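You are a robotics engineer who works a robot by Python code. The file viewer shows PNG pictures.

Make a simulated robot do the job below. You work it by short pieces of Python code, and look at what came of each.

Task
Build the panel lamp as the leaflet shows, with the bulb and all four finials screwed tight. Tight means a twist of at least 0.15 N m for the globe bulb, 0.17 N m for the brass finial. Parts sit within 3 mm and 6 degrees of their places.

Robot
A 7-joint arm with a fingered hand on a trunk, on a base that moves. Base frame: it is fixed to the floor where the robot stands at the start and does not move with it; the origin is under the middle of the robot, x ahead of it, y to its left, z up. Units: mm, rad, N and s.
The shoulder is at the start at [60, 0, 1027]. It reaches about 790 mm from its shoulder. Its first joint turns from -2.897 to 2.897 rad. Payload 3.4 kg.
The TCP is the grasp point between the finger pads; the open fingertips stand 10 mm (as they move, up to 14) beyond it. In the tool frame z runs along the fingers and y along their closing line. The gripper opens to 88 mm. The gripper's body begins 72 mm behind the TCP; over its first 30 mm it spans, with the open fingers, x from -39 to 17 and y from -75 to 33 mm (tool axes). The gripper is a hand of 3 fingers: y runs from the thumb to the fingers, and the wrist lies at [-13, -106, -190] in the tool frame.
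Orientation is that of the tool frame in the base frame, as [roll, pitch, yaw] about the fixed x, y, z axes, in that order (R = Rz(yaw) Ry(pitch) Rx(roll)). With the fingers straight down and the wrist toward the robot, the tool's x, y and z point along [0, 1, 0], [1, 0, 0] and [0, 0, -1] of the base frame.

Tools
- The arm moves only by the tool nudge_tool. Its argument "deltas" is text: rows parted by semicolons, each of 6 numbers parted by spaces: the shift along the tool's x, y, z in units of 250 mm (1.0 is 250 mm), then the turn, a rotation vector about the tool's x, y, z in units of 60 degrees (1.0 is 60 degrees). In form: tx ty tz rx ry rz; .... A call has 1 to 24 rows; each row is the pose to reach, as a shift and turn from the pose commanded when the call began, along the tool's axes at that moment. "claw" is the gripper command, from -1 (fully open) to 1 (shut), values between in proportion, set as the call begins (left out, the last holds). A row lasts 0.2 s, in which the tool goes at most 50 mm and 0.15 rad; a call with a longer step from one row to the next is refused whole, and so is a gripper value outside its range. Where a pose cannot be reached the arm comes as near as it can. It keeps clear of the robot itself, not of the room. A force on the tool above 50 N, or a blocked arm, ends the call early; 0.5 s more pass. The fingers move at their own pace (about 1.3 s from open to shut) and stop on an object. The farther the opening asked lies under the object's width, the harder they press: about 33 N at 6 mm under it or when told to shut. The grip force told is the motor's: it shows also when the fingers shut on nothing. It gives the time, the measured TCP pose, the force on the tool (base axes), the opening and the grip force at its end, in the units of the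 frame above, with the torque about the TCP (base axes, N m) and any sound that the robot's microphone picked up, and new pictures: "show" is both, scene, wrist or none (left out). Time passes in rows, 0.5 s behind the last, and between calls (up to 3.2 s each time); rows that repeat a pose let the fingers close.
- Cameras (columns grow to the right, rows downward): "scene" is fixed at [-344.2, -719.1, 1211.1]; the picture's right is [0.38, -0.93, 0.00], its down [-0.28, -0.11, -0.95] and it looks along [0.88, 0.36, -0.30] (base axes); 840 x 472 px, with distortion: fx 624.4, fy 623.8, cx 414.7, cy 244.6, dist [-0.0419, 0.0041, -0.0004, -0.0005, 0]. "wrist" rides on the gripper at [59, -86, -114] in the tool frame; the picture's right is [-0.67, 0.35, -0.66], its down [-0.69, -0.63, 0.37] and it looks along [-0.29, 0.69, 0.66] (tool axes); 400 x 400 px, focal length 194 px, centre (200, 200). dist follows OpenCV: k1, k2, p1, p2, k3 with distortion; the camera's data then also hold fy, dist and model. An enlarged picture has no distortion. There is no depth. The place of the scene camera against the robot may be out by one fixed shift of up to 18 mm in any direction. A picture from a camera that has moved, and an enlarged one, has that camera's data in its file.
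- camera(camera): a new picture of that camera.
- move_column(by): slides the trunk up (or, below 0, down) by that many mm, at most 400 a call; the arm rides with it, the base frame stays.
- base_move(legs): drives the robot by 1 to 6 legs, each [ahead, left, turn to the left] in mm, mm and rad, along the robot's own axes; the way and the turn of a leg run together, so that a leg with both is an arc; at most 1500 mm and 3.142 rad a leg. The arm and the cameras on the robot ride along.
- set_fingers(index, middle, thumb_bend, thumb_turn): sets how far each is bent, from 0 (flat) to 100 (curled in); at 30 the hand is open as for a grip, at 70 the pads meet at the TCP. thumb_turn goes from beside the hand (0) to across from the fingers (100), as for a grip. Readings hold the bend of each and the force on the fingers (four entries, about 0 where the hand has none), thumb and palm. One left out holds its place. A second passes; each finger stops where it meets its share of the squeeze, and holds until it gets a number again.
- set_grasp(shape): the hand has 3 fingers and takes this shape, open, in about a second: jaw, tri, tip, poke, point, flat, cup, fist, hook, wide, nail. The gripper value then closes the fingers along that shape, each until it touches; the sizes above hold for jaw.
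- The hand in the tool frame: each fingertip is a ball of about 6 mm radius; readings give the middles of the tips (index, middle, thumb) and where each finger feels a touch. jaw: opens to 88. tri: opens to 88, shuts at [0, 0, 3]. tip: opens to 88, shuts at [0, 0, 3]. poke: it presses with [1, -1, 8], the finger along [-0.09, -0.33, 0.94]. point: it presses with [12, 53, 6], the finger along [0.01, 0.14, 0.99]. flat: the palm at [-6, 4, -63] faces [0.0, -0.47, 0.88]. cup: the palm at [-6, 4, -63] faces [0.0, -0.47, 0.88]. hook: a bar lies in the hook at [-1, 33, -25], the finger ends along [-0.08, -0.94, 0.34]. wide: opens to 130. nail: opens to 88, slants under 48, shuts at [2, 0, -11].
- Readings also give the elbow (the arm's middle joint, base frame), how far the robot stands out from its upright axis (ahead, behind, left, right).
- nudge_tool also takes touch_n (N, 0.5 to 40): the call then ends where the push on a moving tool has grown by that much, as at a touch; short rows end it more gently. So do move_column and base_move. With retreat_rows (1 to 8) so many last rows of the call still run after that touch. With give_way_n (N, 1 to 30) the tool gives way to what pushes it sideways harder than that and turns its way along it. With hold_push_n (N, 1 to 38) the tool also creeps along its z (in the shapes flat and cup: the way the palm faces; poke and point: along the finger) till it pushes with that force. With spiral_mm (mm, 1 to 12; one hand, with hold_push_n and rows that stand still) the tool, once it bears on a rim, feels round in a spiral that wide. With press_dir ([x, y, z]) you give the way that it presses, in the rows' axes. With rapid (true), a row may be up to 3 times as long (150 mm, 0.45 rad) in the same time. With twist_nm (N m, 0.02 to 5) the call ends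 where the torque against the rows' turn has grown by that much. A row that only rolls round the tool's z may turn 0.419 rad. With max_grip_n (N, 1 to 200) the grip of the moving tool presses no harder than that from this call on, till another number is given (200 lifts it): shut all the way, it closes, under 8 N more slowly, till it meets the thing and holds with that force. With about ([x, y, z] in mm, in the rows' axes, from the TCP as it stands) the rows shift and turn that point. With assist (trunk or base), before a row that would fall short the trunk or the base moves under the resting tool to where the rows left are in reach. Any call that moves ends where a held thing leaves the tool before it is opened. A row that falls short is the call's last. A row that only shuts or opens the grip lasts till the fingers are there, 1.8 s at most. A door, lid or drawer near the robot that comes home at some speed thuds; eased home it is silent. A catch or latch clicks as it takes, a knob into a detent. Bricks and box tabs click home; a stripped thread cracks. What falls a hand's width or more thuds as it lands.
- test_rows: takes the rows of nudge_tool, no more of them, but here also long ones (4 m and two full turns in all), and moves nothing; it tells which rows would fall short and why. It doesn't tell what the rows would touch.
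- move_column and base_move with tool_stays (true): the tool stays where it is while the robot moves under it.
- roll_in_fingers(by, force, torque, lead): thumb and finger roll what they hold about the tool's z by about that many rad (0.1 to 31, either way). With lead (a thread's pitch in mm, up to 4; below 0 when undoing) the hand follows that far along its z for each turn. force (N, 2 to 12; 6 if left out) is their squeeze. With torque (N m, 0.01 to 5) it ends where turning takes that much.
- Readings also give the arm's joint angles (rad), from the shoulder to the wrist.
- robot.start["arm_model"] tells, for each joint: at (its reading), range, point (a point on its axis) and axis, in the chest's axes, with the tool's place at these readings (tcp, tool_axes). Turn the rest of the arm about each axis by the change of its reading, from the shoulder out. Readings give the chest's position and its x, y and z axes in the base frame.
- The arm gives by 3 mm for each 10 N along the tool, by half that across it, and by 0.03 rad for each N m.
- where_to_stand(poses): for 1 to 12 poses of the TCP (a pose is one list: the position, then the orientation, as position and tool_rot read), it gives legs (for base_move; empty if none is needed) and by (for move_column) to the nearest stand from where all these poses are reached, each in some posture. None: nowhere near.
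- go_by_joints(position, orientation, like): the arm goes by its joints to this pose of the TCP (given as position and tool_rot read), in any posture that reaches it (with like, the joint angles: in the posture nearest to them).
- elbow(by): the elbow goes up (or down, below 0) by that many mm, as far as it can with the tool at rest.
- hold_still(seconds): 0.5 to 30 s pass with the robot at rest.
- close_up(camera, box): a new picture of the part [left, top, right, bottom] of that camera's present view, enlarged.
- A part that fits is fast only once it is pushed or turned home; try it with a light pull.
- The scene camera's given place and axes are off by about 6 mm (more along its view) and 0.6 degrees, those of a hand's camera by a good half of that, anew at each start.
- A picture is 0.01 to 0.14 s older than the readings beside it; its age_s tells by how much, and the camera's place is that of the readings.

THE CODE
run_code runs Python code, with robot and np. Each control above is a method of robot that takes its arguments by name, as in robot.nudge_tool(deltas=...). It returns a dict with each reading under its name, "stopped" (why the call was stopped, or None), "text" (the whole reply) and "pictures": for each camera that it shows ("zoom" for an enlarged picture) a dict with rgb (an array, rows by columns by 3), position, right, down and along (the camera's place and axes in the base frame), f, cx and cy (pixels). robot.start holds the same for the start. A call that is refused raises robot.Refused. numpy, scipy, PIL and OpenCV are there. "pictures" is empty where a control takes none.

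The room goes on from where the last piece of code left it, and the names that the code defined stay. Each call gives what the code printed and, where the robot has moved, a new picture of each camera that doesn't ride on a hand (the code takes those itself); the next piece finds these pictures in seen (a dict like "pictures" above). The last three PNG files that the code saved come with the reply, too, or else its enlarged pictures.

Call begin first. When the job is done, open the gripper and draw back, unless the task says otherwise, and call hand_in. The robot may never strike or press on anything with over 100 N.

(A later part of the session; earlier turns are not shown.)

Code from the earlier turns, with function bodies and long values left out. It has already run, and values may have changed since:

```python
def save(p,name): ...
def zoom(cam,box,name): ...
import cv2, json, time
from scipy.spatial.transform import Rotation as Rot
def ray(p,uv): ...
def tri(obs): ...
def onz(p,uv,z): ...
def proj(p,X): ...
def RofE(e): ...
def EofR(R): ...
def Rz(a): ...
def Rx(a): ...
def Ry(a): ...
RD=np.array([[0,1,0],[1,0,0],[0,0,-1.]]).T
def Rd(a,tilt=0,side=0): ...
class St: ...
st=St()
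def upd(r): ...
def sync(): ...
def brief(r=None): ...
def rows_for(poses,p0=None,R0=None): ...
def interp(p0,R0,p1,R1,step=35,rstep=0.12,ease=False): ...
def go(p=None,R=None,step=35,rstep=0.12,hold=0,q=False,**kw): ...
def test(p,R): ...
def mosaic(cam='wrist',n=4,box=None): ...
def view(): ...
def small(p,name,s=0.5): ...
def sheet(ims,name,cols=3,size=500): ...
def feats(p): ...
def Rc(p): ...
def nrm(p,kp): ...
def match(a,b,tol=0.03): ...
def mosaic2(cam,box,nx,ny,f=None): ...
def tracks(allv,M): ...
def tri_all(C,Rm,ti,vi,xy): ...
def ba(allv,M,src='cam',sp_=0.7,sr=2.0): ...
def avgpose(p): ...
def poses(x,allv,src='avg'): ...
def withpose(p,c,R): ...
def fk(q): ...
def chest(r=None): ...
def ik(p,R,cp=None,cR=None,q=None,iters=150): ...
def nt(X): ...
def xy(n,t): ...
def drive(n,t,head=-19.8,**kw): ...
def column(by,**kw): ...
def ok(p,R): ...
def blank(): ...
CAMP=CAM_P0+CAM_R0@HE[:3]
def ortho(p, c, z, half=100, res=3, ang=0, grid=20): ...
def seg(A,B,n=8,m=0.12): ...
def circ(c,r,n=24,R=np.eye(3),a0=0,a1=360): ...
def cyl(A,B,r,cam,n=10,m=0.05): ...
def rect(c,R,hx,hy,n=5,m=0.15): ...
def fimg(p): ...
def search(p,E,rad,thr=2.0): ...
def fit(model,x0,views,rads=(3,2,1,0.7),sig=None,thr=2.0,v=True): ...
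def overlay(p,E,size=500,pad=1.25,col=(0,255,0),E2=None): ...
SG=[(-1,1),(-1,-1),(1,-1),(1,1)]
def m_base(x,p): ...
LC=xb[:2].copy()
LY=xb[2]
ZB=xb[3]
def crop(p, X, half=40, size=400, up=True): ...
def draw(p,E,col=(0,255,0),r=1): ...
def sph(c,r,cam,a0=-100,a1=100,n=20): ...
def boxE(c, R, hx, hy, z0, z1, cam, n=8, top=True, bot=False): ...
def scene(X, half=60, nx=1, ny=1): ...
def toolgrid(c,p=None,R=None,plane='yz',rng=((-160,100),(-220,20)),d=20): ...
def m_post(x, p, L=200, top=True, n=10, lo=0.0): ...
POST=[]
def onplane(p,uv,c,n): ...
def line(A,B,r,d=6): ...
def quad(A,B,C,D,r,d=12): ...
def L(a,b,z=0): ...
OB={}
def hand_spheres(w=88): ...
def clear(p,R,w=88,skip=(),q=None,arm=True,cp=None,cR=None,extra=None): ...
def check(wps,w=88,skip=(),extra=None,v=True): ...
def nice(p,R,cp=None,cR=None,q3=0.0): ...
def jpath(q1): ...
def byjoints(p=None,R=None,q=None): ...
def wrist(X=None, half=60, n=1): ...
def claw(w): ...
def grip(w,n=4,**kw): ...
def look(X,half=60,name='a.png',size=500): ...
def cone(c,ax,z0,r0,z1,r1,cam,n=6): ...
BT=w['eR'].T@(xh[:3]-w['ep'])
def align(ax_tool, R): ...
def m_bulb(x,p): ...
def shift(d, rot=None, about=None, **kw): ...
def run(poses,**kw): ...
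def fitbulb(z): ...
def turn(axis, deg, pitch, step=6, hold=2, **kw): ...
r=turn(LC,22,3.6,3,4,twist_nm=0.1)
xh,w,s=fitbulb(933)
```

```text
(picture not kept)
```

```python
grip(64,5)
xh,w,s=fitbulb(934); 
def Gb(R,z): return np.r_[LC,z]-R@[-1,-1.2,1.5]
q=np.array(st.last['joint angles'])
for a in range(90,-150,-15):
    R=Rd(a,31); o,q,e=clear(Gb(R,928),R,62,q=q); print(a,o,round(e,1),np.round(q,2))
blank()
```

```text
t 95.7 p [457.1, -345.1, 935.5] yaw -57.4 z [-0.135, 0.236, -0.962] F [-0.1, -0.5, -0.1] M [-0.02, -0.02, 0.0] w 65.7 g 0.1 stop None
   ff [0.0, 0.1, 0.0, 0.0, 0.0, 0.1] tips [[5.0, 38.2, 2.9], [-9.4, 37.0, 2.1], [0.0, -38.8, 3.0]] bend [41.0, 41.0, 40.0, 99.0]
bulb off [0.84 0.2 ] z 934.68 lean [-0.06  0.94]
90 {'hand': (25.5, 'rodB'), 'arm': (64.1, 'rodD')} 0.0 [ 0.41  0.59  0.61  1.72 -0.27  0.96 -1.63]
75 {'hand': (29.8, 'rodD'), 'arm': (64.7, 'rodD')} 0.1 [ 0.37  0.58  0.56  1.71 -0.23  0.94 -1.41]
60 {'hand': (21.4, 'rodD'), 'arm': (65.9, 'rodD')} 0.1 [ 0.33  0.57  0.5   1.7  -0.2   0.91 -1.18]
45 {'hand': (16.2, 'rodA'), 'arm': (67.0, 'rodC')} 0.1 [ 0.29  0.56  0.44  1.69 -0.18  0.88 -0.94]
30 {'hand': (8.0, 'rodA'), 'arm': (65.4, 'rodC')} 0.1 [ 0.25  0.55  0.37  1.69 -0.15  0.86 -0.71]
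15 {'hand': (12.2, 'rodA'), 'arm': (64.4, 'rodC')} 0.1 [ 0.21  0.54  0.31  1.7  -0.13  0.84 -0.47]
0 {'hand': (25.5, 'rodA'), 'arm': (64.1, 'rodC')} 0.1 [ 0.16  0.53  0.24  1.71 -0.12  0.82 -0.23]
-15 {'hand': (29.8, 'rodC'), 'arm': (64.6, 'rodC')} 0.1 [ 0.11  0.51  0.17  1.72 -0.1   0.81  0.02]
-30 {'hand': (21.4, 'rodC'), 'arm': (65.9, 'rodC')} 0.1 [ 0.06  0.5   0.1   1.74 -0.09  0.81  0.26]
-45 {'hand': (16.2, 'rodD'), 'arm': (67.0, 'rodB')} 0.1 [ 0.01  0.48  0.03  1.76 -0.08  0.81  0.51]
-60 {'hand': (8.0, 'rodD'), 'arm': (65.3, 'rodB')} 0.1 [-0.04  0.47 -0.03  1.77 -0.07  0.82  0.77]
-75 {'hand': (12.2, 'rodD'), 'arm': (64.3, 'rodB')} 0.1 [-0.09  0.46 -0.09  1.79 -0.06  0.83  1.02]
-90 {'hand': (25.5, 'rodD'), 'arm': (64.1, 'rodB')} 0.1 [-0.15  0.45 -0.15  1.81 -0.05  0.85  1.27]
-105 {'hand': (29.8, 'rodB'), 'arm': (64.6, 'rodB')} 0.1 [-0.2   0.45 -0.2   1.82 -0.02  0.87  1.52]
-120 {'hand': (21.4, 'rodB'), 'arm': (65.9, 'rodB')} 0.1 [-0.25  0.44 -0.24  1.83  0.    0.9   1.77]
-135 {'hand': (16.2, 'rodC'), 'arm': (67.0, 'rodA')} 0.1 [-0.29  0.44 -0.29  1.84  0.04  0.92  2.02]
at 96 s; pictures: scene, z.png
```

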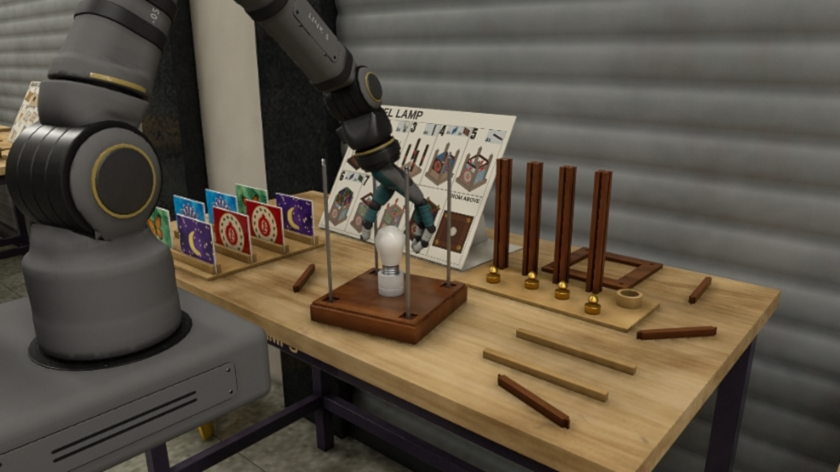

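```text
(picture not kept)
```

```python
BZ=934.6; BC=LC+[0.6,0.2]
def Gb(R,z): return np.r_[BC,z]-R@[-1,-1.2,1.5]
def swing(a0,a1,z,tilt=32,**kw):
    n=int(np.ceil(abs(a1-a0)/7)); ps=[(Gb(Rd(a,tilt),z),Rd(a,tilt)) for a in np.linspace(a0,a1,n+1)[1:]]
    r=run(ps,**kw); brief(r); return r
R=Rd(-25,15); go(Gb(R,BZ),R,touch_n=4)
R=Rd(-25,32); go(Gb(R,BZ),R,touch_n=4)
swing(-25,28,BZ,touch_n=4)
s=scene(L(-65,65,1060),(130,75)); save(s,'a.png')
```

```text
t 97.2 p [459.4, -342.1, 936.3] yaw -25.2 z [-0.239, 0.109, -0.965] F [0.4, 0.2, 0.0] M [-0.07, 0.01, 0.01] w 65.7 g 0.0 stop None
t 98.3 p [460.3, -342.3, 938.2] yaw -25.3 z [-0.485, 0.227, -0.844] F [-0.2, 0.1, 0.5] M [-0.01, 0.03, 0.01] w 65.7 g 0.1 stop None
t 100.5 p [457.9, -341.5, 935.8] yaw 28.0 z [-0.472, -0.249, -0.846] F [0.3, -0.2, -0.3] M [-0.01, 0.03, 0.01] w 65.7 g 0.0 stop None
at 100 s; pictures: scene, a.png
```

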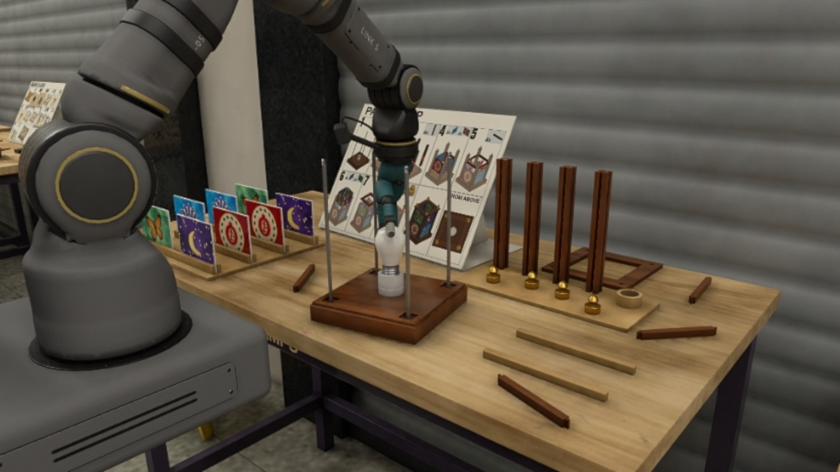

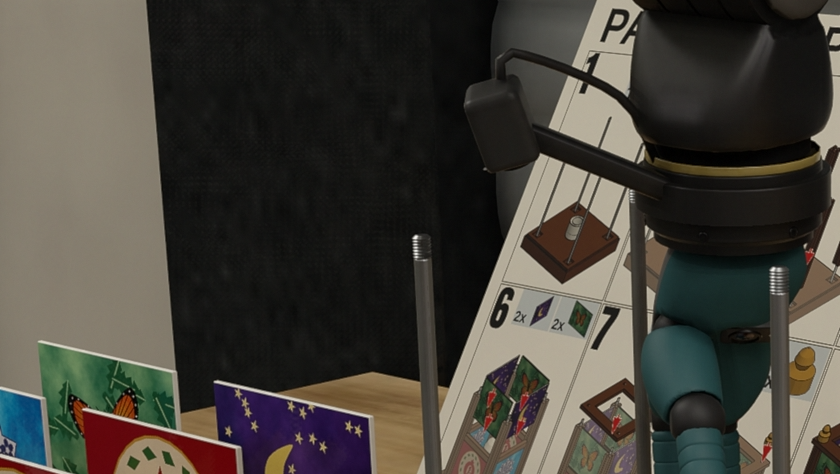

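```python
swing(28,80,BZ-1,touch_n=4)
grip(0,7,max_grip_n=14); print(st.last.get('touch'),st.last['mean force'])
for k in range(4):
    r=turn(BC,50,3.6,5,3,twist_nm=0.12); print('   ',r.get('mean force'),r['finger forces'],r.get('sound'))
    if r['stopped']: break
xh,w,s=fitbulb(933); save(crop(s,[*LC,910],55,450),'a.png')
```

```text
t 102.5 p [456.3, -339.6, 936.7] yaw 79.8 z [-0.098, -0.523, -0.846] F [-0.3, 0.1, 0.7] M [0.06, 0.01, 0.01] w 65.7 g 0.0 stop None
t 105.3 p [456.3, -339.2, 936.4] yaw 79.6 z [-0.1, -0.52, -0.848] F [0.1, 0.8, -0.1] M [0.1, 0.02, 0.01] w 38.5 g 14.1 stop None
   ff [9.6, 6.1, 0.0, 0.0, 13.2, 0.0] tips [[4.9, 24.6, 3.2], [-9.5, 24.8, 3.5], [0.3, -27.1, 2.0]] bend [52.0, 53.0, 54.0, 100.0]
[[4.7, 22.0, 4.5], [-7.8, 21.4, 4.6], [-0.2, -22.6, 2.0]] [0.07, 0.97, 0.05]
t 108.0 p [458.9, -340.0, 935.4] yaw 30.0 z [-0.463, -0.265, -0.846] F [1.9, 0.3, 1.6] M [0.07, -0.11, 0.01] w 38.2 g 14.8 stop None
    [1.74, -0.25, 0.54] [8.4, 5.8, 0.0, 0.0, 13.3, 0.1] None
t 110.7 p [459.0, -343.1, 934.6] yaw -19.9 z [-0.498, 0.183, -0.847] F [-0.5, -2.3, 1.6] M [0.0, -0.11, -0.02] w 37.9 g 13.6 stop None
    [0.49, -2.8, 1.03] [8.5, 5.2, 0.1, 0.0, 13.7, 0.0] None
t 113.5 p [459.3, -344.8, 934.0] yaw -70.2 z [-0.184, 0.501, -0.846] F [-0.9, -2.4, 0.7] M [-0.15, -0.06, 0.05] w 37.9 g 14.0 stop None
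    [-1.81, -2.18, 0.86] [9.6, 5.8, 0.0, 0.0, 13.5, 0.1] None
t 116.2 p [456.8, -344.6, 934.9] yaw -120.3 z [0.26, 0.453, -0.853] F [-3.0, -1.7, 1.4] M [-0.07, 0.0, 0.04] w 38.0 g 14.0 stop None
    [-2.36, -1.72, 0.9] [9.1, 7.0, 0.0, 0.0, 13.2, 0.1] None
bulb off [0.44 0.1 ] z 932.75 lean [0.07 0.63]
at 116 s; pictures: scene, a.png
```

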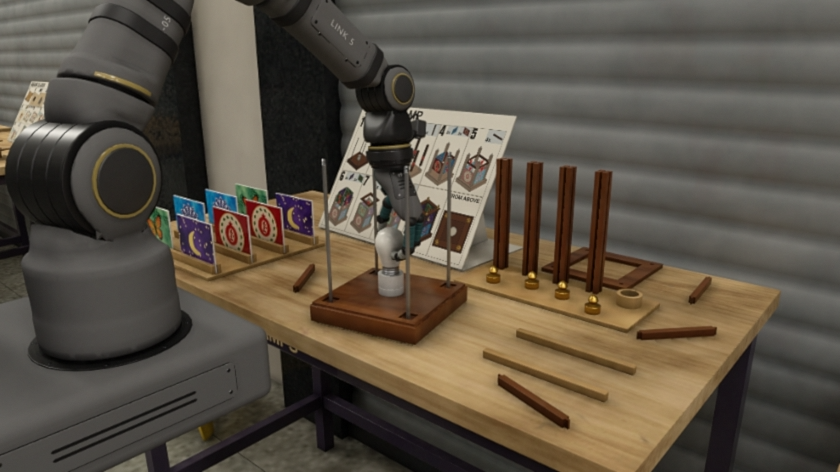

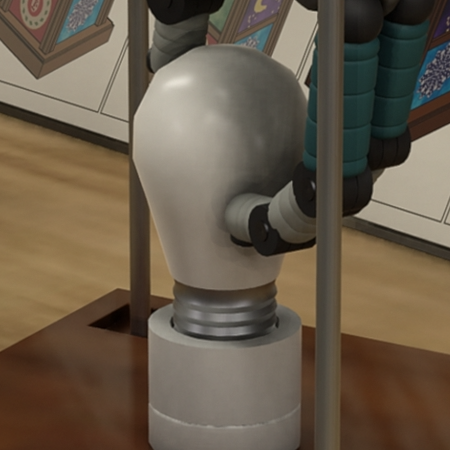

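```python
BC=LC+[0.1,0.0]; BZ=xh[2]
def yaw_now(): return np.degrees(np.arctan2(st.R[1,1],st.R[0,1]))
for stroke in range(5):
    run([(st.p,st.R)]*4,claw=claw(62))
    swing(yaw_now(),80,BZ-1.5,touch_n=4)
    if st.last['stopped']: break
    run([(st.p,st.R)]*7,claw=1,max_grip_n=14)
    for k in range(2):
        r=turn(BC,100,3.6,5,3,twist_nm=0.10); print('   ',r.get('mean force'),r['finger forces'],r.get('sound'))
        if r['stopped']: break
    xh,w,s=fitbulb(BZ-1.5); BZ=xh[2]
    if r['stopped']: break
save(crop(s,[*LC,910],55,450),'a.png')
```

```text
t 125.2 p [456.6, -339.9, 935.1] yaw 79.9 z [-0.098, -0.52, -0.849] F [-0.3, -0.4, 0.3] M [0.0, -0.02, 0.01] w 61.1 g 0.1 stop None
t 132.1 p [459.5, -341.8, 932.2] yaw -20.4 z [-0.499, 0.186, -0.846] F [0.6, 0.6, 1.7] M [-0.03, -0.09, 0.02] w 37.5 g 13.9 stop None
    [0.34, 0.52, 0.73] [8.8, 4.8, 0.0, 0.0, 13.0, 0.0] None
t 136.8 p [456.8, -344.6, 930.9] yaw -120.4 z [0.263, 0.452, -0.852] F [-0.2, -0.1, 1.2] M [-0.07, -0.01, 0.02] w 37.2 g 14.2 stop None
    [-0.08, 0.73, 0.57] [8.5, 4.4, 0.0, 0.0, 13.3, 0.0] None
bulb off [0.75 0.26] z 930.69 lean [-0.32  1.7 ]
t 145.5 p [457.2, -340.2, 932.3] yaw 79.8 z [-0.098, -0.52, -0.849] F [0.7, -0.4, 0.6] M [0.03, -0.03, -0.03] w 64.5 g 0.0 stop None
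t 153.0 p [460.0, -343.0, 930.1] yaw -20.3 z [-0.498, 0.182, -0.848] F [0.8, 0.0, 1.6] M [0.01, -0.12, 0.05] w 36.8 g 13.7 stop None
    [1.03, -0.6, 0.79] [8.7, 5.8, 0.0, 0.0, 13.5, 0.1] None
t 157.7 p [455.6, -344.6, 930.1] yaw -120.5 z [0.265, 0.457, -0.849] F [0.1, -1.5, 0.4] M [-0.1, 0.04, 0.02] w 36.1 g 14.1 stop None
    [-1.13, -1.22, 0.12] [9.1, 6.6, 0.1, 0.0, 13.7, 0.1] None
bulb off [-0.41 -0.37] z 929.09 lean [-0.06  1.76]
t 166.4 p [455.1, -340.9, 929.1] yaw 79.7 z [-0.1, -0.526, -0.845] F [-0.2, 0.2, 0.2] M [-0.04, 0.05, 0.02] w 64.8 g 0.1 stop None
t 173.8 p [459.3, -342.6, 928.4] yaw -20.2 z [-0.496, 0.183, -0.849] F [1.2, 2.1, 0.3] M [-0.02, -0.12, 0.01] w 37.7 g 13.7 stop None
    [0.21, 1.59, -0.37] [9.2, 4.5, 0.0, 0.1, 12.7, 0.1] None
t 178.5 p [456.6, -343.6, 927.1] yaw -120.5 z [0.259, 0.459, -0.85] F [-0.1, -2.1, 0.3] M [-0.14, 0.05, 0.02] w 37.6 g 14.1 stop None
    [-0.53, -0.96, 0.88] [8.9, 5.5, 0.0, 0.1, 12.9, 0.0] None
bulb off [-0.21 -0.08] z 926.98 lean [-0.14 -0.26]
t 187.4 p [455.9, -339.3, 926.9] yaw 79.9 z [-0.098, -0.523, -0.847] F [0.1, 0.2, 0.2] M [-0.01, 0.01, 0.01] w 64.6 g 0.0 stop None
t 195.2 p [458.1, -342.2, 926.8] yaw -20.1 z [-0.499, 0.184, -0.847] F [-0.5, 1.0, 0.8] M [-0.05, -0.16, 0.03] w 37.8 g 14.3 stop None
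    [0.18, 0.67, -0.08] [8.7, 5.1, 0.0, 0.0, 12.9, 0.1] None
t 199.9 p [457.1, -343.5, 924.9] yaw -120.3 z [0.262, 0.456, -0.851] F [0.9, 0.0, -0.6] M [-0.1, 0.04, 0.01] w 38.3 g 14.3 stop None
    [0.17, 0.32, -0.45] [8.6, 4.9, 0.0, 0.1, 12.8, 0.0] None
bulb off [1.28 0.54] z 924.51 lean [0.6  1.48]
t 208.9 p [457.3, -340.5, 924.5] yaw 79.7 z [-0.099, -0.522, -0.847] F [0.4, 0.7, 0.2] M [-0.01, 0.0, -0.01] w 62.4 g 0.1 stop None
t 214.5 p [459.8, -338.9, 923.7] yaw 30.5 z [-0.46, -0.262, -0.849] F [-0.6, 2.2, 0.1] M [0.13, -0.05, 0.07] w 36.8 g 14.3 stop stopped in row 11: the torque grew by the amount asked; the commanded pose is now the measured one
    None [8.9, 5.2, 0.0, 0.0, 12.9, 0.0] None
bulb off [1.1  0.54] z 924.18 lean [-0.01 -0.12]
at 215 s; pictures: scene, a.png
```

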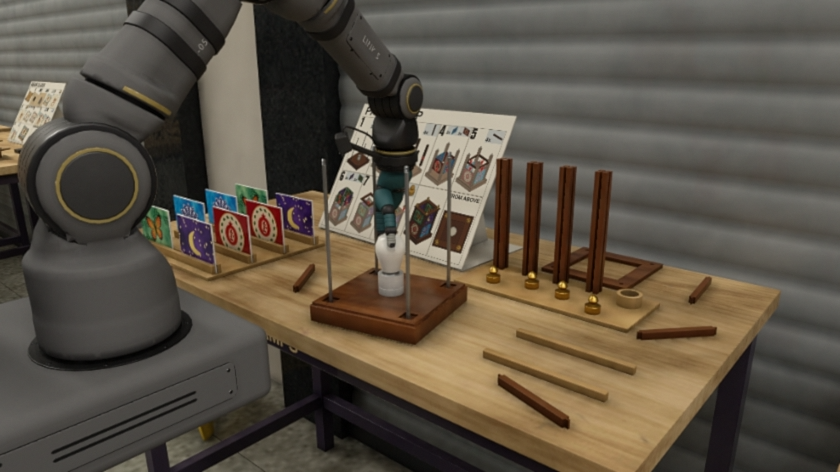

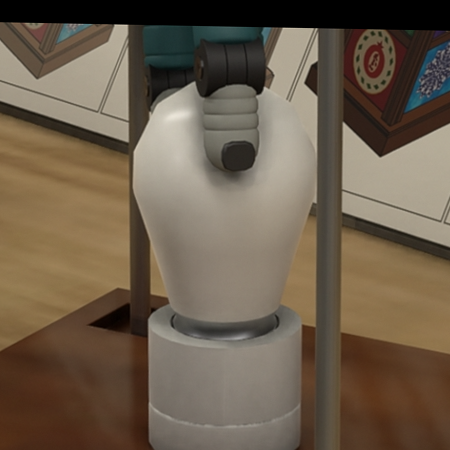

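```python
def wrench(n=5):
    F=[];Mm=[]
    for i in range(n):
        r=upd(robot.hold_still(seconds=0.5)); F.append(r['mean force']); Mm.append(r['moment'])
    return np.mean(F,0),np.mean(Mm,0)
def basecheck(v=True):
    s=scene(L(0,0,850),(130,70))
    def m(x,p):
        R=Rz(x[2]); c=np.r_[x[:2],0]; E=[]
        for a,b in SG: E.append(rect(c+R@[a*64.9,b*64.9,ZB],R,10.43,10.43,6)); 
        return np.vstack(E)
    x=fit(m,[*LC,LY],[s],(2,1,0.7),v=False); print('base moved',x-[*LC,LY],'med %.2f'%fit.med); return s
print(wrench()); basecheck()
for k in range(12):
    r=turn(BC,2,3.6,2,1); F,Mm=wrench(4); print('    F',F,'M',np.round(Mm,3).tolist(),r['finger forces'],r.get('sound'))
    if Mm[2]>0.215: break
basecheck(); blank()
```

```text
(array([0.04, 1.44, 0.56]), array([ 0.14, -0.06,  0.14]))
base moved [ 0.21  0.06 -0.  ] med 0.05
t 217.5 p [459.7, -339.0, 923.7] yaw 29.1 z [-0.466, -0.246, -0.85] F [0.9, 2.0, 1.6] M [0.13, -0.03, 0.15] w 36.8 g 13.8 stop None
    F [1.49 1.17 0.73] M [0.15, -0.057, 0.16] [9.3, 5.6, 0.1, 0.1, 13.4, 0.1] None
t 220.0 p [459.9, -339.1, 923.7] yaw 27.1 z [-0.475, -0.225, -0.851] F [-0.3, 0.6, 0.7] M [0.12, -0.04, 0.17] w 36.8 g 14.4 stop None
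    F [-0.06  0.06  0.81] M [0.15, -0.008, 0.192] [9.1, 5.0, 0.0, 0.1, 14.0, 0.0] None
t 222.7 p [460.2, -339.4, 923.4] yaw 25.1 z [-0.486, -0.212, -0.848] F [1.7, 1.8, 0.6] M [0.16, -0.03, 0.2] w 37.3 g 14.1 stop None
    F [1.56 1.56 0.83] M [0.168, -0.042, 0.215] [10.1, 5.0, 0.0, 0.1, 13.4, 0.0] None
t 225.2 p [458.3, -339.9, 923.5] yaw 22.9 z [-0.49, -0.197, -0.849] F [1.7, 1.3, 0.9] M [0.18, -0.03, 0.25] w 37.3 g 13.9 stop None
    F [1.83 1.39 0.97] M [0.178, -0.01, 0.227] [10.1, 5.1, 0.0, 0.1, 13.3, 0.1] None
base moved [ 0.21  0.05 -0.01] med 0.05
at 227 s; pictures: scene, z.png
```

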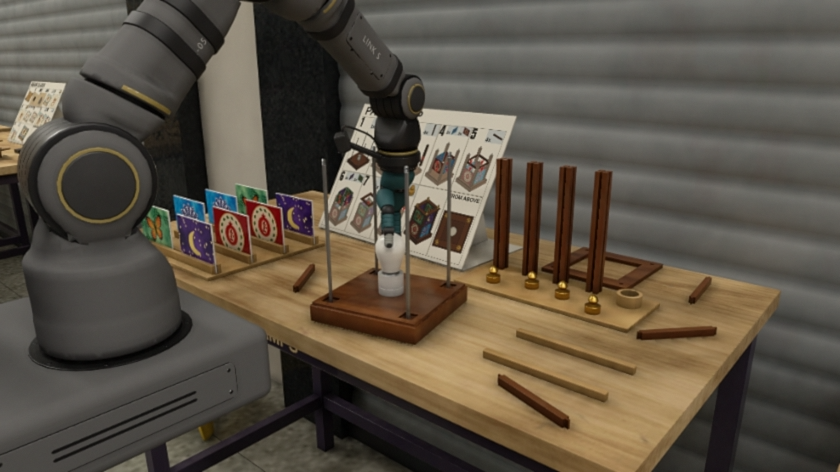

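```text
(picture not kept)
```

```python
r=turn(BC,2,3.6,2,1); F,Mm=wrench(6); print('    F',F,'M',np.round(Mm,3).tolist(),r.get('sound'))
grip(64,5); print(wrench(6))
swing(yaw_now(),-15,BZ,touch_n=4)
R=Rd(-20,25)
OB['bulb']=np.array([[*LC,924,23],[*LC,895,20]])
if check([(np.r_[LC,990],st.R),(np.r_[LC,1110],R)],64,('bulb',)):
    go(np.r_[LC,990],step=15); go(np.r_[LC,1110],R)
s=scene([*LC,905],(90,55)); save(crop(s,[*LC,905],50,400),'a.png')
```

```text
t 227.8 p [458.3, -339.8, 923.7] yaw 21.2 z [-0.501, -0.177, -0.847] F [1.8, 1.5, -0.9] M [0.22, -0.08, 0.26] w 37.3 g 13.3 stop None
    F [ 1.83  1.49 -0.02] M [0.18, -0.052, 0.257] None
t 233.0 p [459.1, -339.6, 923.0] yaw 20.5 z [-0.502, -0.179, -0.846] F [1.0, 0.0, 0.5] M [0.0, -0.02, 0.03] w 64.6 g 0.0 stop None
   ff [0.0, 0.0, 0.1, 0.1, 0.1, 0.0] tips [[5.1, 37.8, 4.2], [-9.5, 37.9, 3.6], [-0.2, -39.0, 2.5]] bend [41.0, 41.0, 41.0, 99.0]
(array([ 0.15, -0.15,  0.  ]), array([ 0.  ,  0.  , -0.01]))
t 237.7 p [458.4, -342.1, 925.2] yaw -15.0 z [-0.514, 0.141, -0.846] F [1.3, 0.1, 0.9] M [0.02, 0.01, 0.02] w 64.6 g 0.1 stop None
[ 457. -342.  990.] {'hand': (29.3, 'rodC'), 'arm': (69.8, 'rodC')} ikerr 0.2 [ 0.08  0.41  0.13  1.65 -0.05  1.   -0.02]
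[ 457. -342. 1110.] {'hand': (29.3, 'rodC'), 'arm': (129.3, 'rodC')} ikerr 0.3 [ 0.08  0.2   0.12  1.53 -0.03  1.2   0.05]
t 239.2 p [454.1, -340.7, 990.2] yaw -15.0 z [-0.513, 0.14, -0.847] F [-0.2, -0.1, 0.2] M [0.0, -0.04, -0.01] w 64.6 g 0.0 stop None
t 240.5 p [456.4, -342.3, 1110.6] yaw -20.3 z [-0.397, 0.142, -0.907] F [-0.4, 0.7, -0.2] M [-0.01, -0.01, 0.0] w 64.6 g 0.2 stop None
at 241 s; pictures: scene, a.png
```

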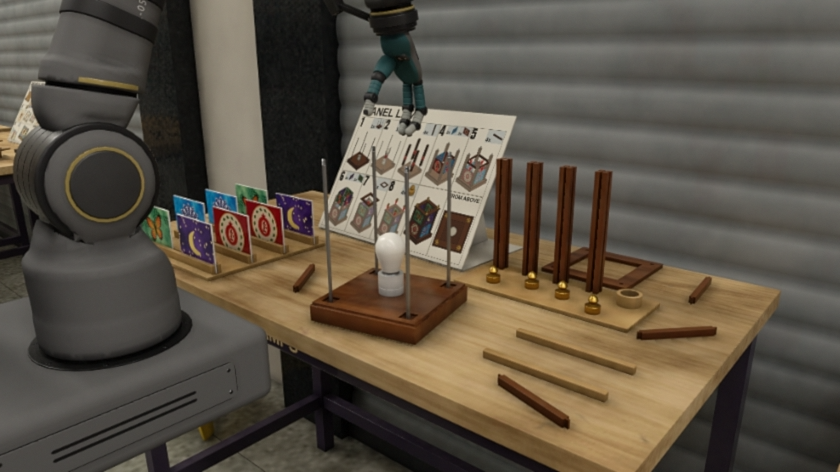

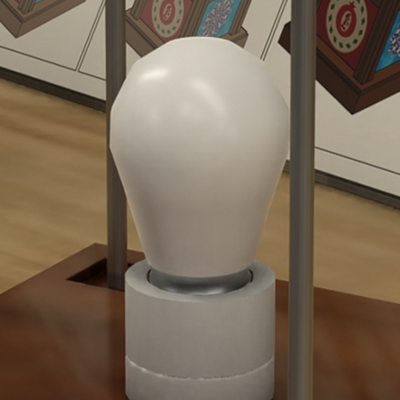

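```python
go([500,-470,1150],Rd(-20,0),q=True)
for sh in ('tri','tip','jaw'):
    upd(robot.set_grasp(shape=sh))
    for w_ in (40,20,3):
        r=run([(st.p,st.R)]*6,claw=claw(w_),max_grip_n=14); print(sh,w_,r['grip_width'],r['fingertips'])
run([(st.p,st.R)]*4,claw=claw(44)); print(st.last['grip_width'])
```

```text
tri 40 38.0 [[6.7, 24.9, 4.6], [-7.5, 26.3, 4.2], [-0.2, -26.7, 3.0]]
tri 20 20.5 [[6.6, 14.7, 2.8], [-6.9, 16.0, 3.3], [-0.1, -15.7, 1.9]]
tri 3 3.3 [[8.2, 6.9, 3.3], [-6.9, 6.9, 3.2], [-0.8, -9.3, 2.7]]
tip 40 40.0 [[0.3, 26.1, 3.8], [-7.3, -3.3, -39.3], [-0.5, -27.2, 2.7]]
tip 20 19.7 [[-0.1, 16.1, 3.0], [-6.7, -2.6, -40.1], [0.7, -17.7, 2.6]]
tip 3 1.4 [[1.8, 7.3, 3.9], [-6.7, -2.6, -40.1], [-0.3, -8.4, 2.7]]
jaw 40 38.9 [[4.6, 26.3, 3.8], [-9.4, 26.1, 4.8], [0.0, -25.9, 2.5]]
jaw 20 19.6 [[5.5, 16.6, 3.7], [-8.5, 15.6, 2.5], [-0.2, -17.3, 2.6]]
jaw 3 3.2 [[4.8, 6.4, 3.0], [-8.9, 8.0, 4.9], [-0.2, -7.4, 2.5]]
42.9
at 266 s; pictures: scene
```

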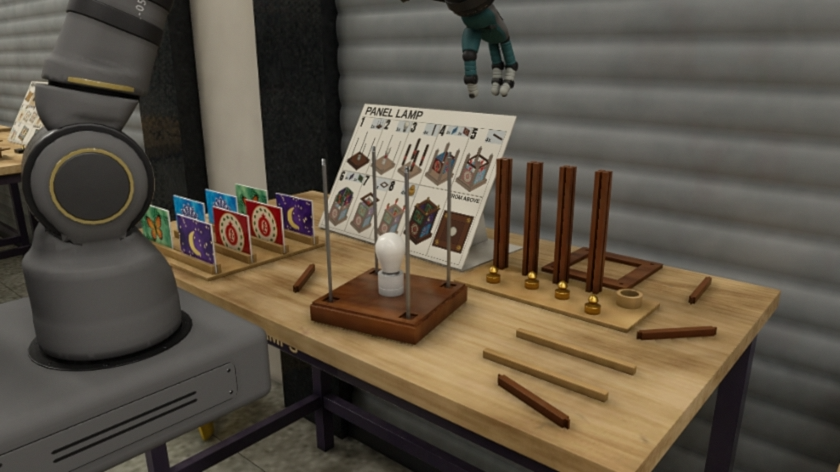

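```python
upd(robot.set_grasp(shape='tri'))
def m_post(x,p,L=200,n=14):
    R=Rx(x[4])@Ry(x[5])@Rz(x[3]); c=np.array(x[:3]); E=[]
    l=p['_l'] if '_l' in p else R.T@(p['position']-c)
    vis={(1,0):l[0]>10,(-1,0):l[0]<-10,(0,1):l[1]>10,(0,-1):l[1]<-10}
    good={(1,0):l[0]>25,(-1,0):l[0]<-25,(0,1):l[1]>25,(0,-1):l[1]<-25}
    for a in (1,-1):
        for b in (1,-1):
            if vis[a,0]!=vis[0,b]: E.append(seg(c+R@[a*10,b*10,-L],c+R@[a*10,b*10,0],n,0.02))
    for (a,b),v in vis.items():
        for s in (1,-1):
            o=np.array([a*10+abs(b)*s*2.1,b*10+abs(a)*s*2.1,0]); o2=np.array([a*10+abs(b)*s*10,b*10+abs(a)*s*10,0])
            if good[a,b]:
                E.append(seg(c+R@(o+[0,0,-L]),c+R@o,n,0.02)); E.append(seg(c+R@(o+[0,0,-L]),c+R@(o2+[0,0,-L]),3,0.25))
            if v or l[2]>0: E.append(seg(c+R@o,c+R@o2,2,0.3))
    return np.vstack(E)
def fitpost(x0,views,rads=(2.5,1.5,1,0.6),sig=(3,3,2,3,1.5,1.5),v=True):
    x=np.array(x0,float)
    for p in views: p['_l']=(Rx(x[4])@Ry(x[5])@Rz(x[3])).T@(p['position']-x[:3])
    return fit(m_post,x,views,rads,sig,v=v)
def to_post(k):
    P=POST[k]; Rg=Rd(-18.6); G=np.array([P[0],P[1],1008])-Rg@[-0.2,-0.4,0]
    wps=[(G+[0,0,75],Rg)]
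    assert check(wps+[(G,Rg)],46,('post%d'%k,))
    go(G+[0,0,75],Rg,claw=claw(46),q=True); go(G+[0,0,35],Rg,q=True); go(G,Rg,step=6,touch_n=3)
    w=wrist(G-[0,0,40],90); s=scene(G-[0,0,40],(100,70))
    print('post in tool',w['eR'].T@(P[:3]-w['ep']),st.last['fingertips'])
    return w,s,G
drive(160,-230)
w,s,G=to_post(3)
sheet([draw(crop(p,G,50,450),m_post(POST[3],p)) for p in (w,s)],'a.png',2,450)
```

```text
t 268.0 p [570.0, -538.8, 1152.2] yaw -19.9 z [-0.001, -0.001, -1.0] F [0.3, 0.8, 0.6] M [-0.01, 0.0, 0.02] w 83.1 g 0.1 stop None
base [ 161.81 -230.09] -19.57828425024513 1095.8 [74.1, -273.8, -0.341]
[ 634. -620. 1083.] {'hand': (67.5, 'post2'), 'arm': (159.4, 'rodB')} ikerr 0.2 [ 0.34  0.68  0.05  1.02  0.22  0.84 -0.43]
[ 634. -620. 1008.] {'hand': (41.6, 'post2'), 'arm': (152.8, 'rodB')} ikerr 0.3 [ 0.37  0.72  0.08  1.19  0.25  0.63 -0.49]
t 272.0 p [634.2, -621.1, 1006.5] yaw -18.8 z [-0.004, 0.0, -1.0] F [0.1, -0.3, 0.0] M [-0.02, 0.01, 0.01] w 46.1 g 0.3 stop None
post in tool [  0.38  -1.54 -18.71] [[7.5, 29.1, 2.9], [-7.4, 28.9, 3.3], [-0.2, -30.9, 2.4]]
at 272 s; pictures: scene, a.png
```

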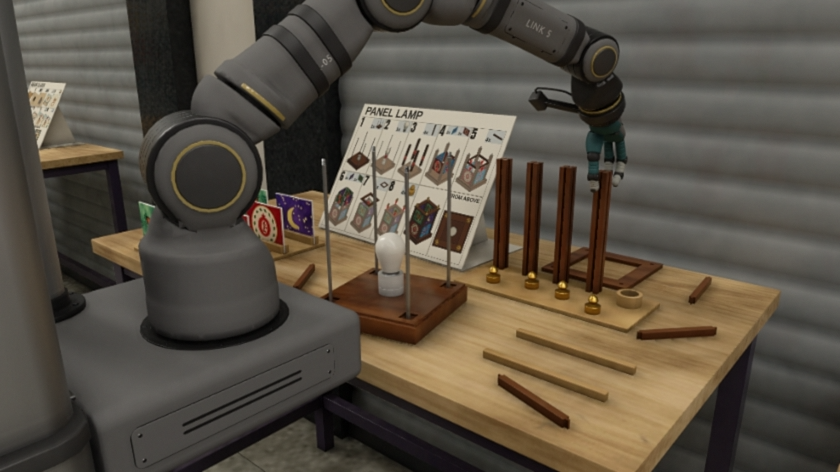

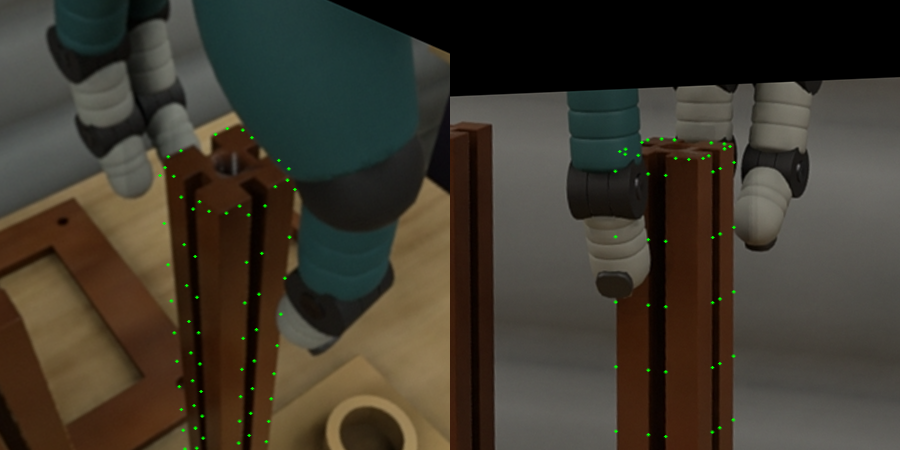

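```python
def post_views(top):
    top=np.array(top,float)
    w=wrist(top-[0,0,55],75,2); s=scene(top-[0,0,100],(105,118),1,2); return w,s
def post_pose(w,s,x0,v=True):
    x=fitpost(x0,[w,s],v=v); R=Rx(x[4])@Ry(x[5])@Rz(x[3]); return x,R
def x_from(p,R):
    e=Rot.from_matrix(R).as_euler('XYZ',degrees=True); return np.r_[p,e[2],e[0],e[1]]
def lift_post(k):
    grip(0,7,max_grip_n=15)
    go(st.p+[0,0,8],step=2,q=True); go(st.p+[0,0,32],step=6)
    top=POST[k][:3]+[0,0,40]; w,s=post_views(top)
    x,R=post_pose(w,s,np.r_[top,-18.6,0,0])
    st.hp=w['eR'].T@(x[:3]-w['ep']); st.hR=w['eR'].T@R
    print('in tool',st.hp,'axis',np.round(st.hR[:,2],4).tolist())
    sheet([overlay(p,m_post(x,p),500,1.1) for p in (w,s)],'a.png',2,500)
    OB.pop('post%d'%k,None)
lift_post(3)
```

```text
t 274.6 p [634.2, -621.1, 1006.0] yaw -18.9 z [-0.001, -0.001, -1.0] F [0.3, -0.5, 0.7] M [0.02, -0.03, -0.04] w 11.2 g 14.6 stop None
   ff [6.9, 6.6, 0.0, 0.0, 17.7, 0.1] tips [[8.3, 9.1, 2.7], [-6.7, 10.2, 3.5], [1.1, -12.7, 1.4]] bend [67.0, 67.0, 63.0, 100.0]
t 277.4 p [636.3, -620.7, 1047.6] yaw -18.9 z [-0.003, -0.002, -1.0] F [-0.2, -0.5, -0.7] M [-0.01, -0.01, -0.02] w 11.3 g 14.6 stop None
fit [ 633.48 -618.56 1066.73  -17.6    -0.72    0.19] sd [0.28 0.13 0.2  0.62 0.06 0.13] n 146 med 0.10
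in tool [  1.85  -3.15 -19.51] axis [0.0105, -0.0027, -0.9999]
at 277 s; pictures: scene, a.png
```

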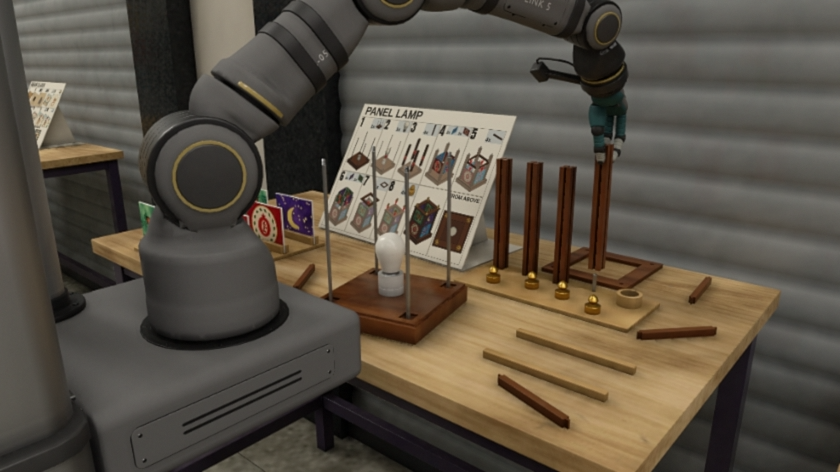

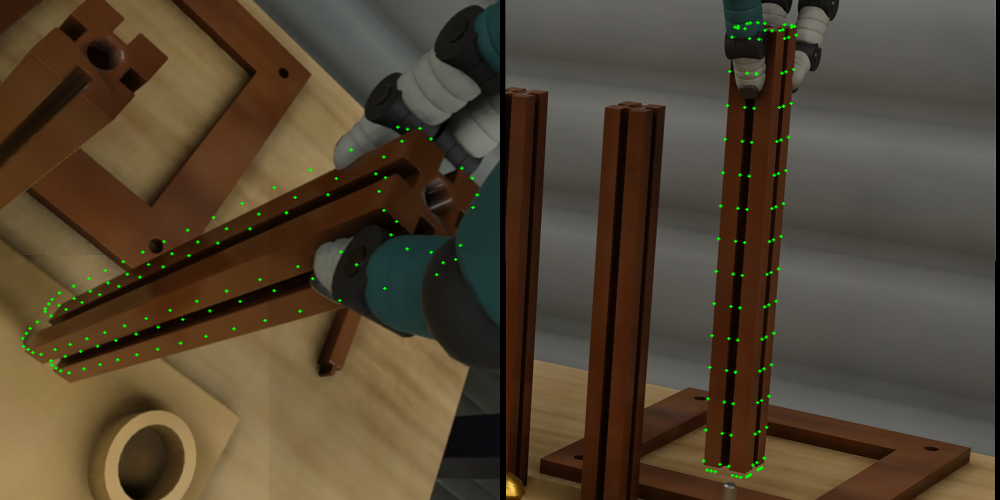

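```python
print(st.last.get('touch'),st.last['fingertips'],st.last['finger forces'])
def fitpost_ms(x0,views,d=(-4,0,4),v=True):
    best=None; a=views[-1]['along'].copy(); a[2]=0; a/=np.linalg.norm(a)
    for d1 in d:
        for d2 in d:
            x=np.array(x0,float); x[:3]+=a*d1
            dl=np.degrees((d1-d2)/200); x[5]+=dl*a[0]; x[4]-=dl*a[1]
            x=fitpost(x,views,v=False); sc=score(m_post,x,views)
            if best is None or sc>best[0]: best=(sc,x)
    if v: print('post',best[1],'score %.2f'%best[0])
    return best[1]
def score(model,x,views,rad=0.35):
    tot=0
    for p in views:
        E=model(x,p); q,n,g,k=search(p,E,1.0,3.0); e=np.abs(((proj(p,E[:,:3])-q)*n).sum(1))/k
        tot+=np.mean(g*np.exp(-0.5*(e/rad)**2))
    return tot/len(views)
top=POST[3][:3]+[0,0,41]; w,s=post_views(top)
x=fitpost_ms(np.r_[top+[2,-0.5,0],-18.6,0,0],[w,s])
R=Rx(x[4])@Ry(x[5])@Rz(x[3]); st.hp=w['eR'].T@(x[:3]-w['ep']); st.hR=w['eR'].T@R; print(st.hp,st.hR[:,2])
s2=scene(st.mp,(50,30)); w2=wrist(st.mp,35)
sheet([overlay(w,m_post(x,w),450,1.1),crop(w2,st.mp,30,450),crop(s2,st.mp,30,450)],'a.png',3,450)
```

```text
[[7.9, 5.4, 3.4], [-6.8, 5.9, 2.4], [-0.1, -9.0, 2.0]] [[8.1, 10.5, 3.7], [-6.7, 10.2, 3.5], [1.1, -12.7, 1.4]] [6.8, 6.6, 0.0, 0.1, 17.8, 0.1]
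post [ 631.98 -618.79 1067.11  -17.58   -0.77    0.93] score 0.60
[  1.15  -4.49 -19.89] [ 0.02  0.01 -1.  ]
at 277 s; pictures: a.png
```

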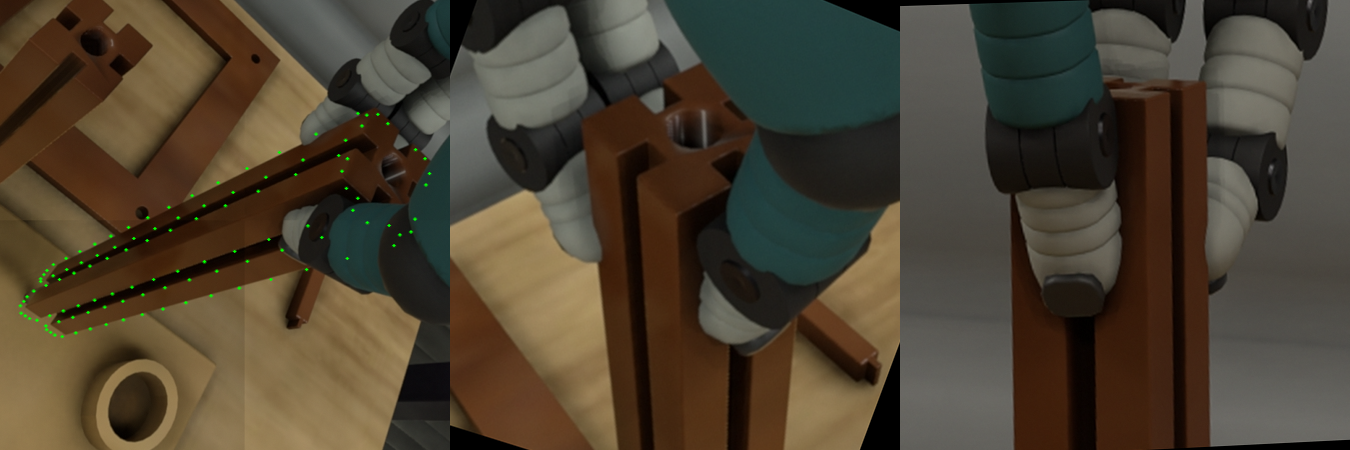

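```python
def m_post(x,p,L=200,n=14):
    R=Rx(x[4])@Ry(x[5])@Rz(x[3]); c=np.array(x[:3]); E=[]
    l=p['_l'] if '_l' in p else R.T@(p['position']-c)
    vis={(1,0):l[0]>10,(-1,0):l[0]<-10,(0,1):l[1]>10,(0,-1):l[1]<-10}
    good={(1,0):l[0]>25,(-1,0):l[0]<-25,(0,1):l[1]>25,(0,-1):l[1]<-25}
    z1=-35 if p['cam']=='wrist' and st.holding else 0
    for a in (1,-1):
        for b in (1,-1):
            if vis[a,0]!=vis[0,b]: E.append(seg(c+R@[a*10,b*10,-L],c+R@[a*10,b*10,z1],n,0.02))
    for (a,b),v in vis.items():
        for s in (1,-1):
            o=np.array([a*10+abs(b)*s*2.1,b*10+abs(a)*s*2.1,0]); o2=np.array([a*10+abs(b)*s*10,b*10+abs(a)*s*10,0])
            if good[a,b]:
                E.append(seg(c+R@(o+[0,0,-L]),c+R@(o+[0,0,z1]),n,0.02)); E.append(seg(c+R@(o+[0,0,-L]),c+R@(o2+[0,0,-L]),3,0.25))
            if l[2]>40:
                if o2[1]>0 or o2[0]>0 or not st.holding:
                    E.append(seg(c+R@o,c+R@o2,3,0.25)); E.append(seg(c+R@o,c+R@(o-np.array([a,b,0])*4.5),2,0.3))
            elif v and not st.holding: E.append(seg(c+R@o,c+R@o2,2,0.3))
    if l[2]>40: E.append(circ(c,3.4,12))
    return np.vstack(E)
st.holding=True
def post_in_hand(w,hp0=(0.5,-2.3,-19),v=True):
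    best=None; yaw=np.degrees(np.arctan2(w['eR'][1,1],w['eR'][0,1])); e0=x_from(np.zeros(3),w['eR']@RD.T)
    for dx in (-1.5,1.5):
        for dy in (-1.5,1.5):
            for lx,ly in ((0,0),(0.8,0),(-0.8,0),(0,0.8),(0,-0.8)):
                x=e0.copy(); x[:3]=w['ep']+w['eR']@(np.array(hp0)+[dx,dy,0]); x[4]+=lx; x[5]+=ly
                x=fitpost(x,[w],(2,1,0.6),(2,2,0.5,3,1.5,1.5),v=False); sc=score(m_post,x,[w])
                if best is None or sc>best[0]: best=(sc,x)
    x=best[1]; R=Rx(x[4])@Ry(x[5])@Rz(x[3]); st.hp=w['eR'].T@(x[:3]-w['ep']); st.hR=w['eR'].T@R
    if v: print('post',x,'score %.2f'%best[0],'in tool',st.hp,np.round(st.hR[:,2],4).tolist(),'yaw in hand %.1f'%(x[3]-yaw))
    return x
t=time.time(); x=post_in_hand(w); print(time.time()-t)
s.pop('_l',None)
sheet([overlay(p,m_post(x,p),600,1.1) for p in (w,s)],'a.png',2,600)
```

```text
post [ 633.33 -620.85 1065.98  -18.87   -1.      0.8 ] score 0.88 in tool [ -0.36  -2.54 -18.76] [0.0185, 0.0059, -0.9998] yaw in hand 0.1
7.547437429428101
at 277 s; pictures: a.png
```

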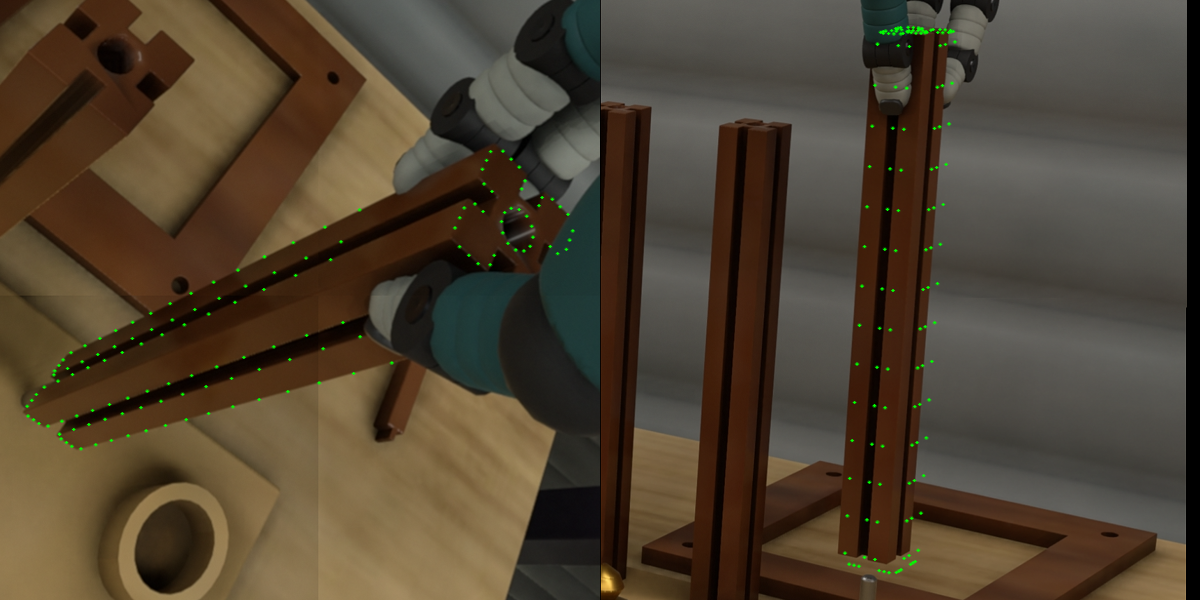

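```python
st.holding=False
for p in (w,s): p.pop('_l',None)
print(POST[2])
fitpost(POST[2],[s],sig=(1,1,1,1,.05,.05)); fitpost(POST[2],[w],sig=(2,2,.3,1,.05,.05))
for p in (w,s): p.pop('_l',None)
a=overlay(w,m_post(POST[2],w)[m_post(POST[2],w)[:,2]>990],450,1.3); b=overlay(s,m_post(POST[2],s),450,1.1)
st.holding=True
pb=np.array([633.4,-620,866]); s3=scene(pb,(45,25)); 
sheet([a,b,draw(crop(s3,pb,25,450),line([*POST[3][:2],845],[*POST[3][:2],885],1,2))],'a.png',3,450)
print(w['ep'],st.mp,w['position']-st.mp-st.mR@CAMP,st.p)
```

```text
[ 652.65 -563.38 1025.18  -17.89    0.03   -0.11]
fit [ 652.83 -563.3  1025.51  -17.57    0.02   -0.11] sd [0.96 0.17 0.2  0.59 0.04 0.05] n 136 med 0.09
fit [ 654.07 -564.7  1025.17  -18.14    0.03   -0.11] sd [0.22 0.12 0.29 0.58 0.05 0.05] n 77 med 0.10
[ 635.81 -621.37 1047.22] [ 636.3 -620.7 1047.6] [-0.53 -0.63 -0.43] [ 633.86 -620.12 1048.  ]
at 277 s; pictures: a.png
```

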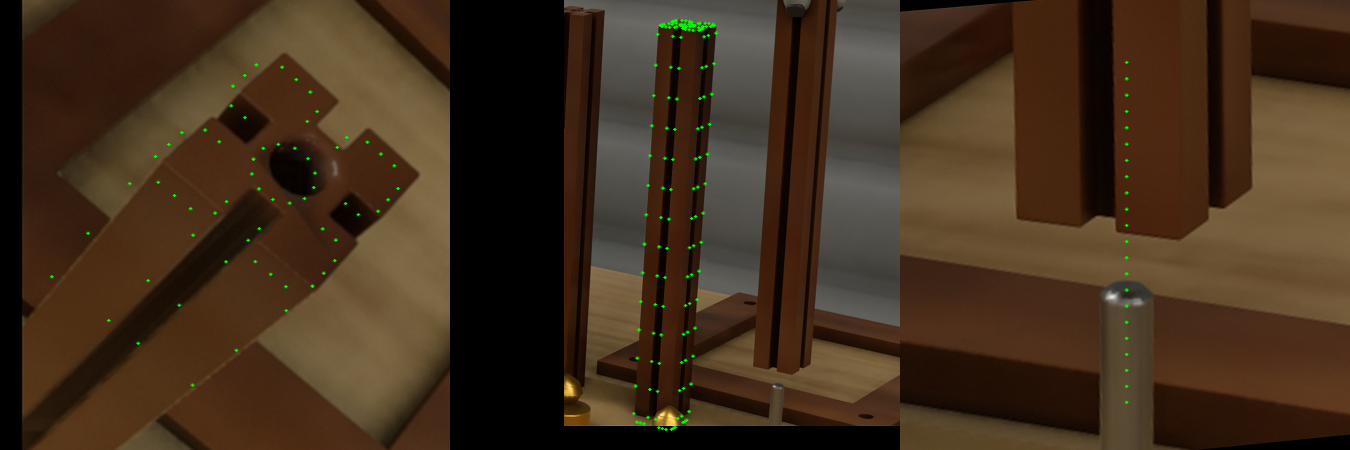

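```python
PL=198.0
_mp=m_post
def m_post(x,p): return _mp(x,p,PL)
def post_in_hand(w,hp0=(0.3,-2.3,-19),v=True,quick=False):
    best=None; yaw=np.degrees(np.arctan2(w['eR'][1,1],w['eR'][0,1])); e0=x_from(np.zeros(3),w['eR']@RD.T)
    starts=[]
    if quick: starts=[x_from(w['ep']+w['eR']@st.hp,w['eR']@st.hR)]
    else:
        for dx,dy in ((0,0),(1.5,0),(-1.5,0)):
            for lx,ly in ((0,0),(0.9,0),(-0.9,0),(0,0.9),(0,-0.9)):
                x=e0.copy(); x[:3]=w['ep']+w['eR']@(np.array(hp0)+[dx,dy,0]); x[4]+=lx; x[5]+=ly; starts.append(x)
    for x in starts:
        x=fitpost(x,[w],(2,1,0.6),(2,2,0.4,3,1.5,1.5),v=False); sc=score(m_post,x,[w])
        if best is None or sc>best[0]: best=(sc,x)
    x=best[1]; R=Rx(x[4])@Ry(x[5])@Rz(x[3]); st.hp=w['eR'].T@(x[:3]-w['ep']); st.hR=w['eR'].T@R
    if v: print('score %.2f'%best[0],'in tool',st.hp,'bottom',st.hp-PL*st.hR[:,2],'yaw in hand %.1f'%(x[3]-yaw))
    return x
post_in_hand(w)
def heldpost(): return line(st.hp-8*st.hR[:,2],st.hp-(PL-8)*st.hR[:,2],13)
def tool_for(pobj,Robj):
    R=Robj@st.hR.T; return np.array(pobj)-R@st.hp,R
ROD={nm:L(64.95*a,64.95*b,1060.5) for nm,(a,b) in zip('ABCD',SG)}
OB.pop('post3',None)
wps=[(st.p+[0,0,40],st.R),(np.r_[xy(720,-400),1160],Rd(-15)),(np.r_[xy(640,-380),1275],Rd(LY))]
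if check(wps,12,extra=heldpost()):
    for p_,R_ in wps: go(p_,R_,step=20,q=True)
    drive(90,-200)
    p_,R_=tool_for(ROD['C']+[0,0,PL+12],Rz(LY))
    print(check([(p_+[0,0,15],R_),(p_-[0,0,222],R_)],12,('rodC','base'),extra=heldpost()))
    go(p_+[0,0,15],R_,step=15); go(p_,R_,step=5)
blank()
```

```text
score 0.87 in tool [ -0.29  -2.65 -18.87] bottom [ -3.68  -4.22 179.1 ] yaw in hand -0.0
[ 634. -620. 1088.] {'hand': (49.2, 'post2'), 'arm': (158.9, 'rodB'), 'held': (35.2, 'post2')} ikerr 0.3 [ 0.35  0.68  0.06  1.    0.21  0.86 -0.42]
[ 542. -620. 1160.] {'hand': (76.1, 'post2'), 'arm': (167.3, 'rodB'), 'held': (41.0, 'post2')} ikerr 0.3 [ 0.53  0.37  0.1   1.24  0.33  0.98 -0.63]
[ 473. -574. 1275.] {'hand': (170.4, 'post2'), 'arm': (202.6, 'rodA'), 'held': (107.8, 'post2')} ikerr 0.3 [ 0.63  0.18  0.11  1.11  0.42  1.37 -0.75]
t 283.3 p [419.2, -521.9, 1273.6] yaw -5.6 z [0.002, -0.0, -1.0] F [0.1, -0.3, -1.0] M [0.02, -0.02, 0.0] w 10.5 g 14.9 stop None
base [  91.67 -199.12] -19.578276602625444 1095.7 [17.5, -218.5, -0.342]
[ 518. -413. 1267.] {'hand': (220.4, 'rodB'), 'arm': (213.0, 'table'), 'held': (96.5, 'rodB')} ikerr 0.3 [ 0.33  0.21  0.23  1.11  0.2   1.22 -0.37]
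[ 518. -413. 1030.] {'hand': (81.3, 'rodB'), 'arm': (110.1, 'rodB'), 'held': (24.5, 'table')} ikerr 0.0 [ 0.39  0.23  0.27  1.86  0.42  0.48 -0.7 ]
True
t 285.8 p [519.0, -413.0, 1264.3] yaw -5.7 z [0.01, 0.011, -1.0] F [0.3, -0.6, -0.2] M [0.01, 0.0, -0.01] w 10.5 g 15.3 stop None
t 286.7 p [519.3, -413.0, 1251.3] yaw -5.7 z [0.011, 0.011, -1.0] F [-0.5, 0.2, -0.9] M [-0.05, 0.01, 0.01] w 10.5 g 14.7 stop None
at 287 s; pictures: scene, z.png
```

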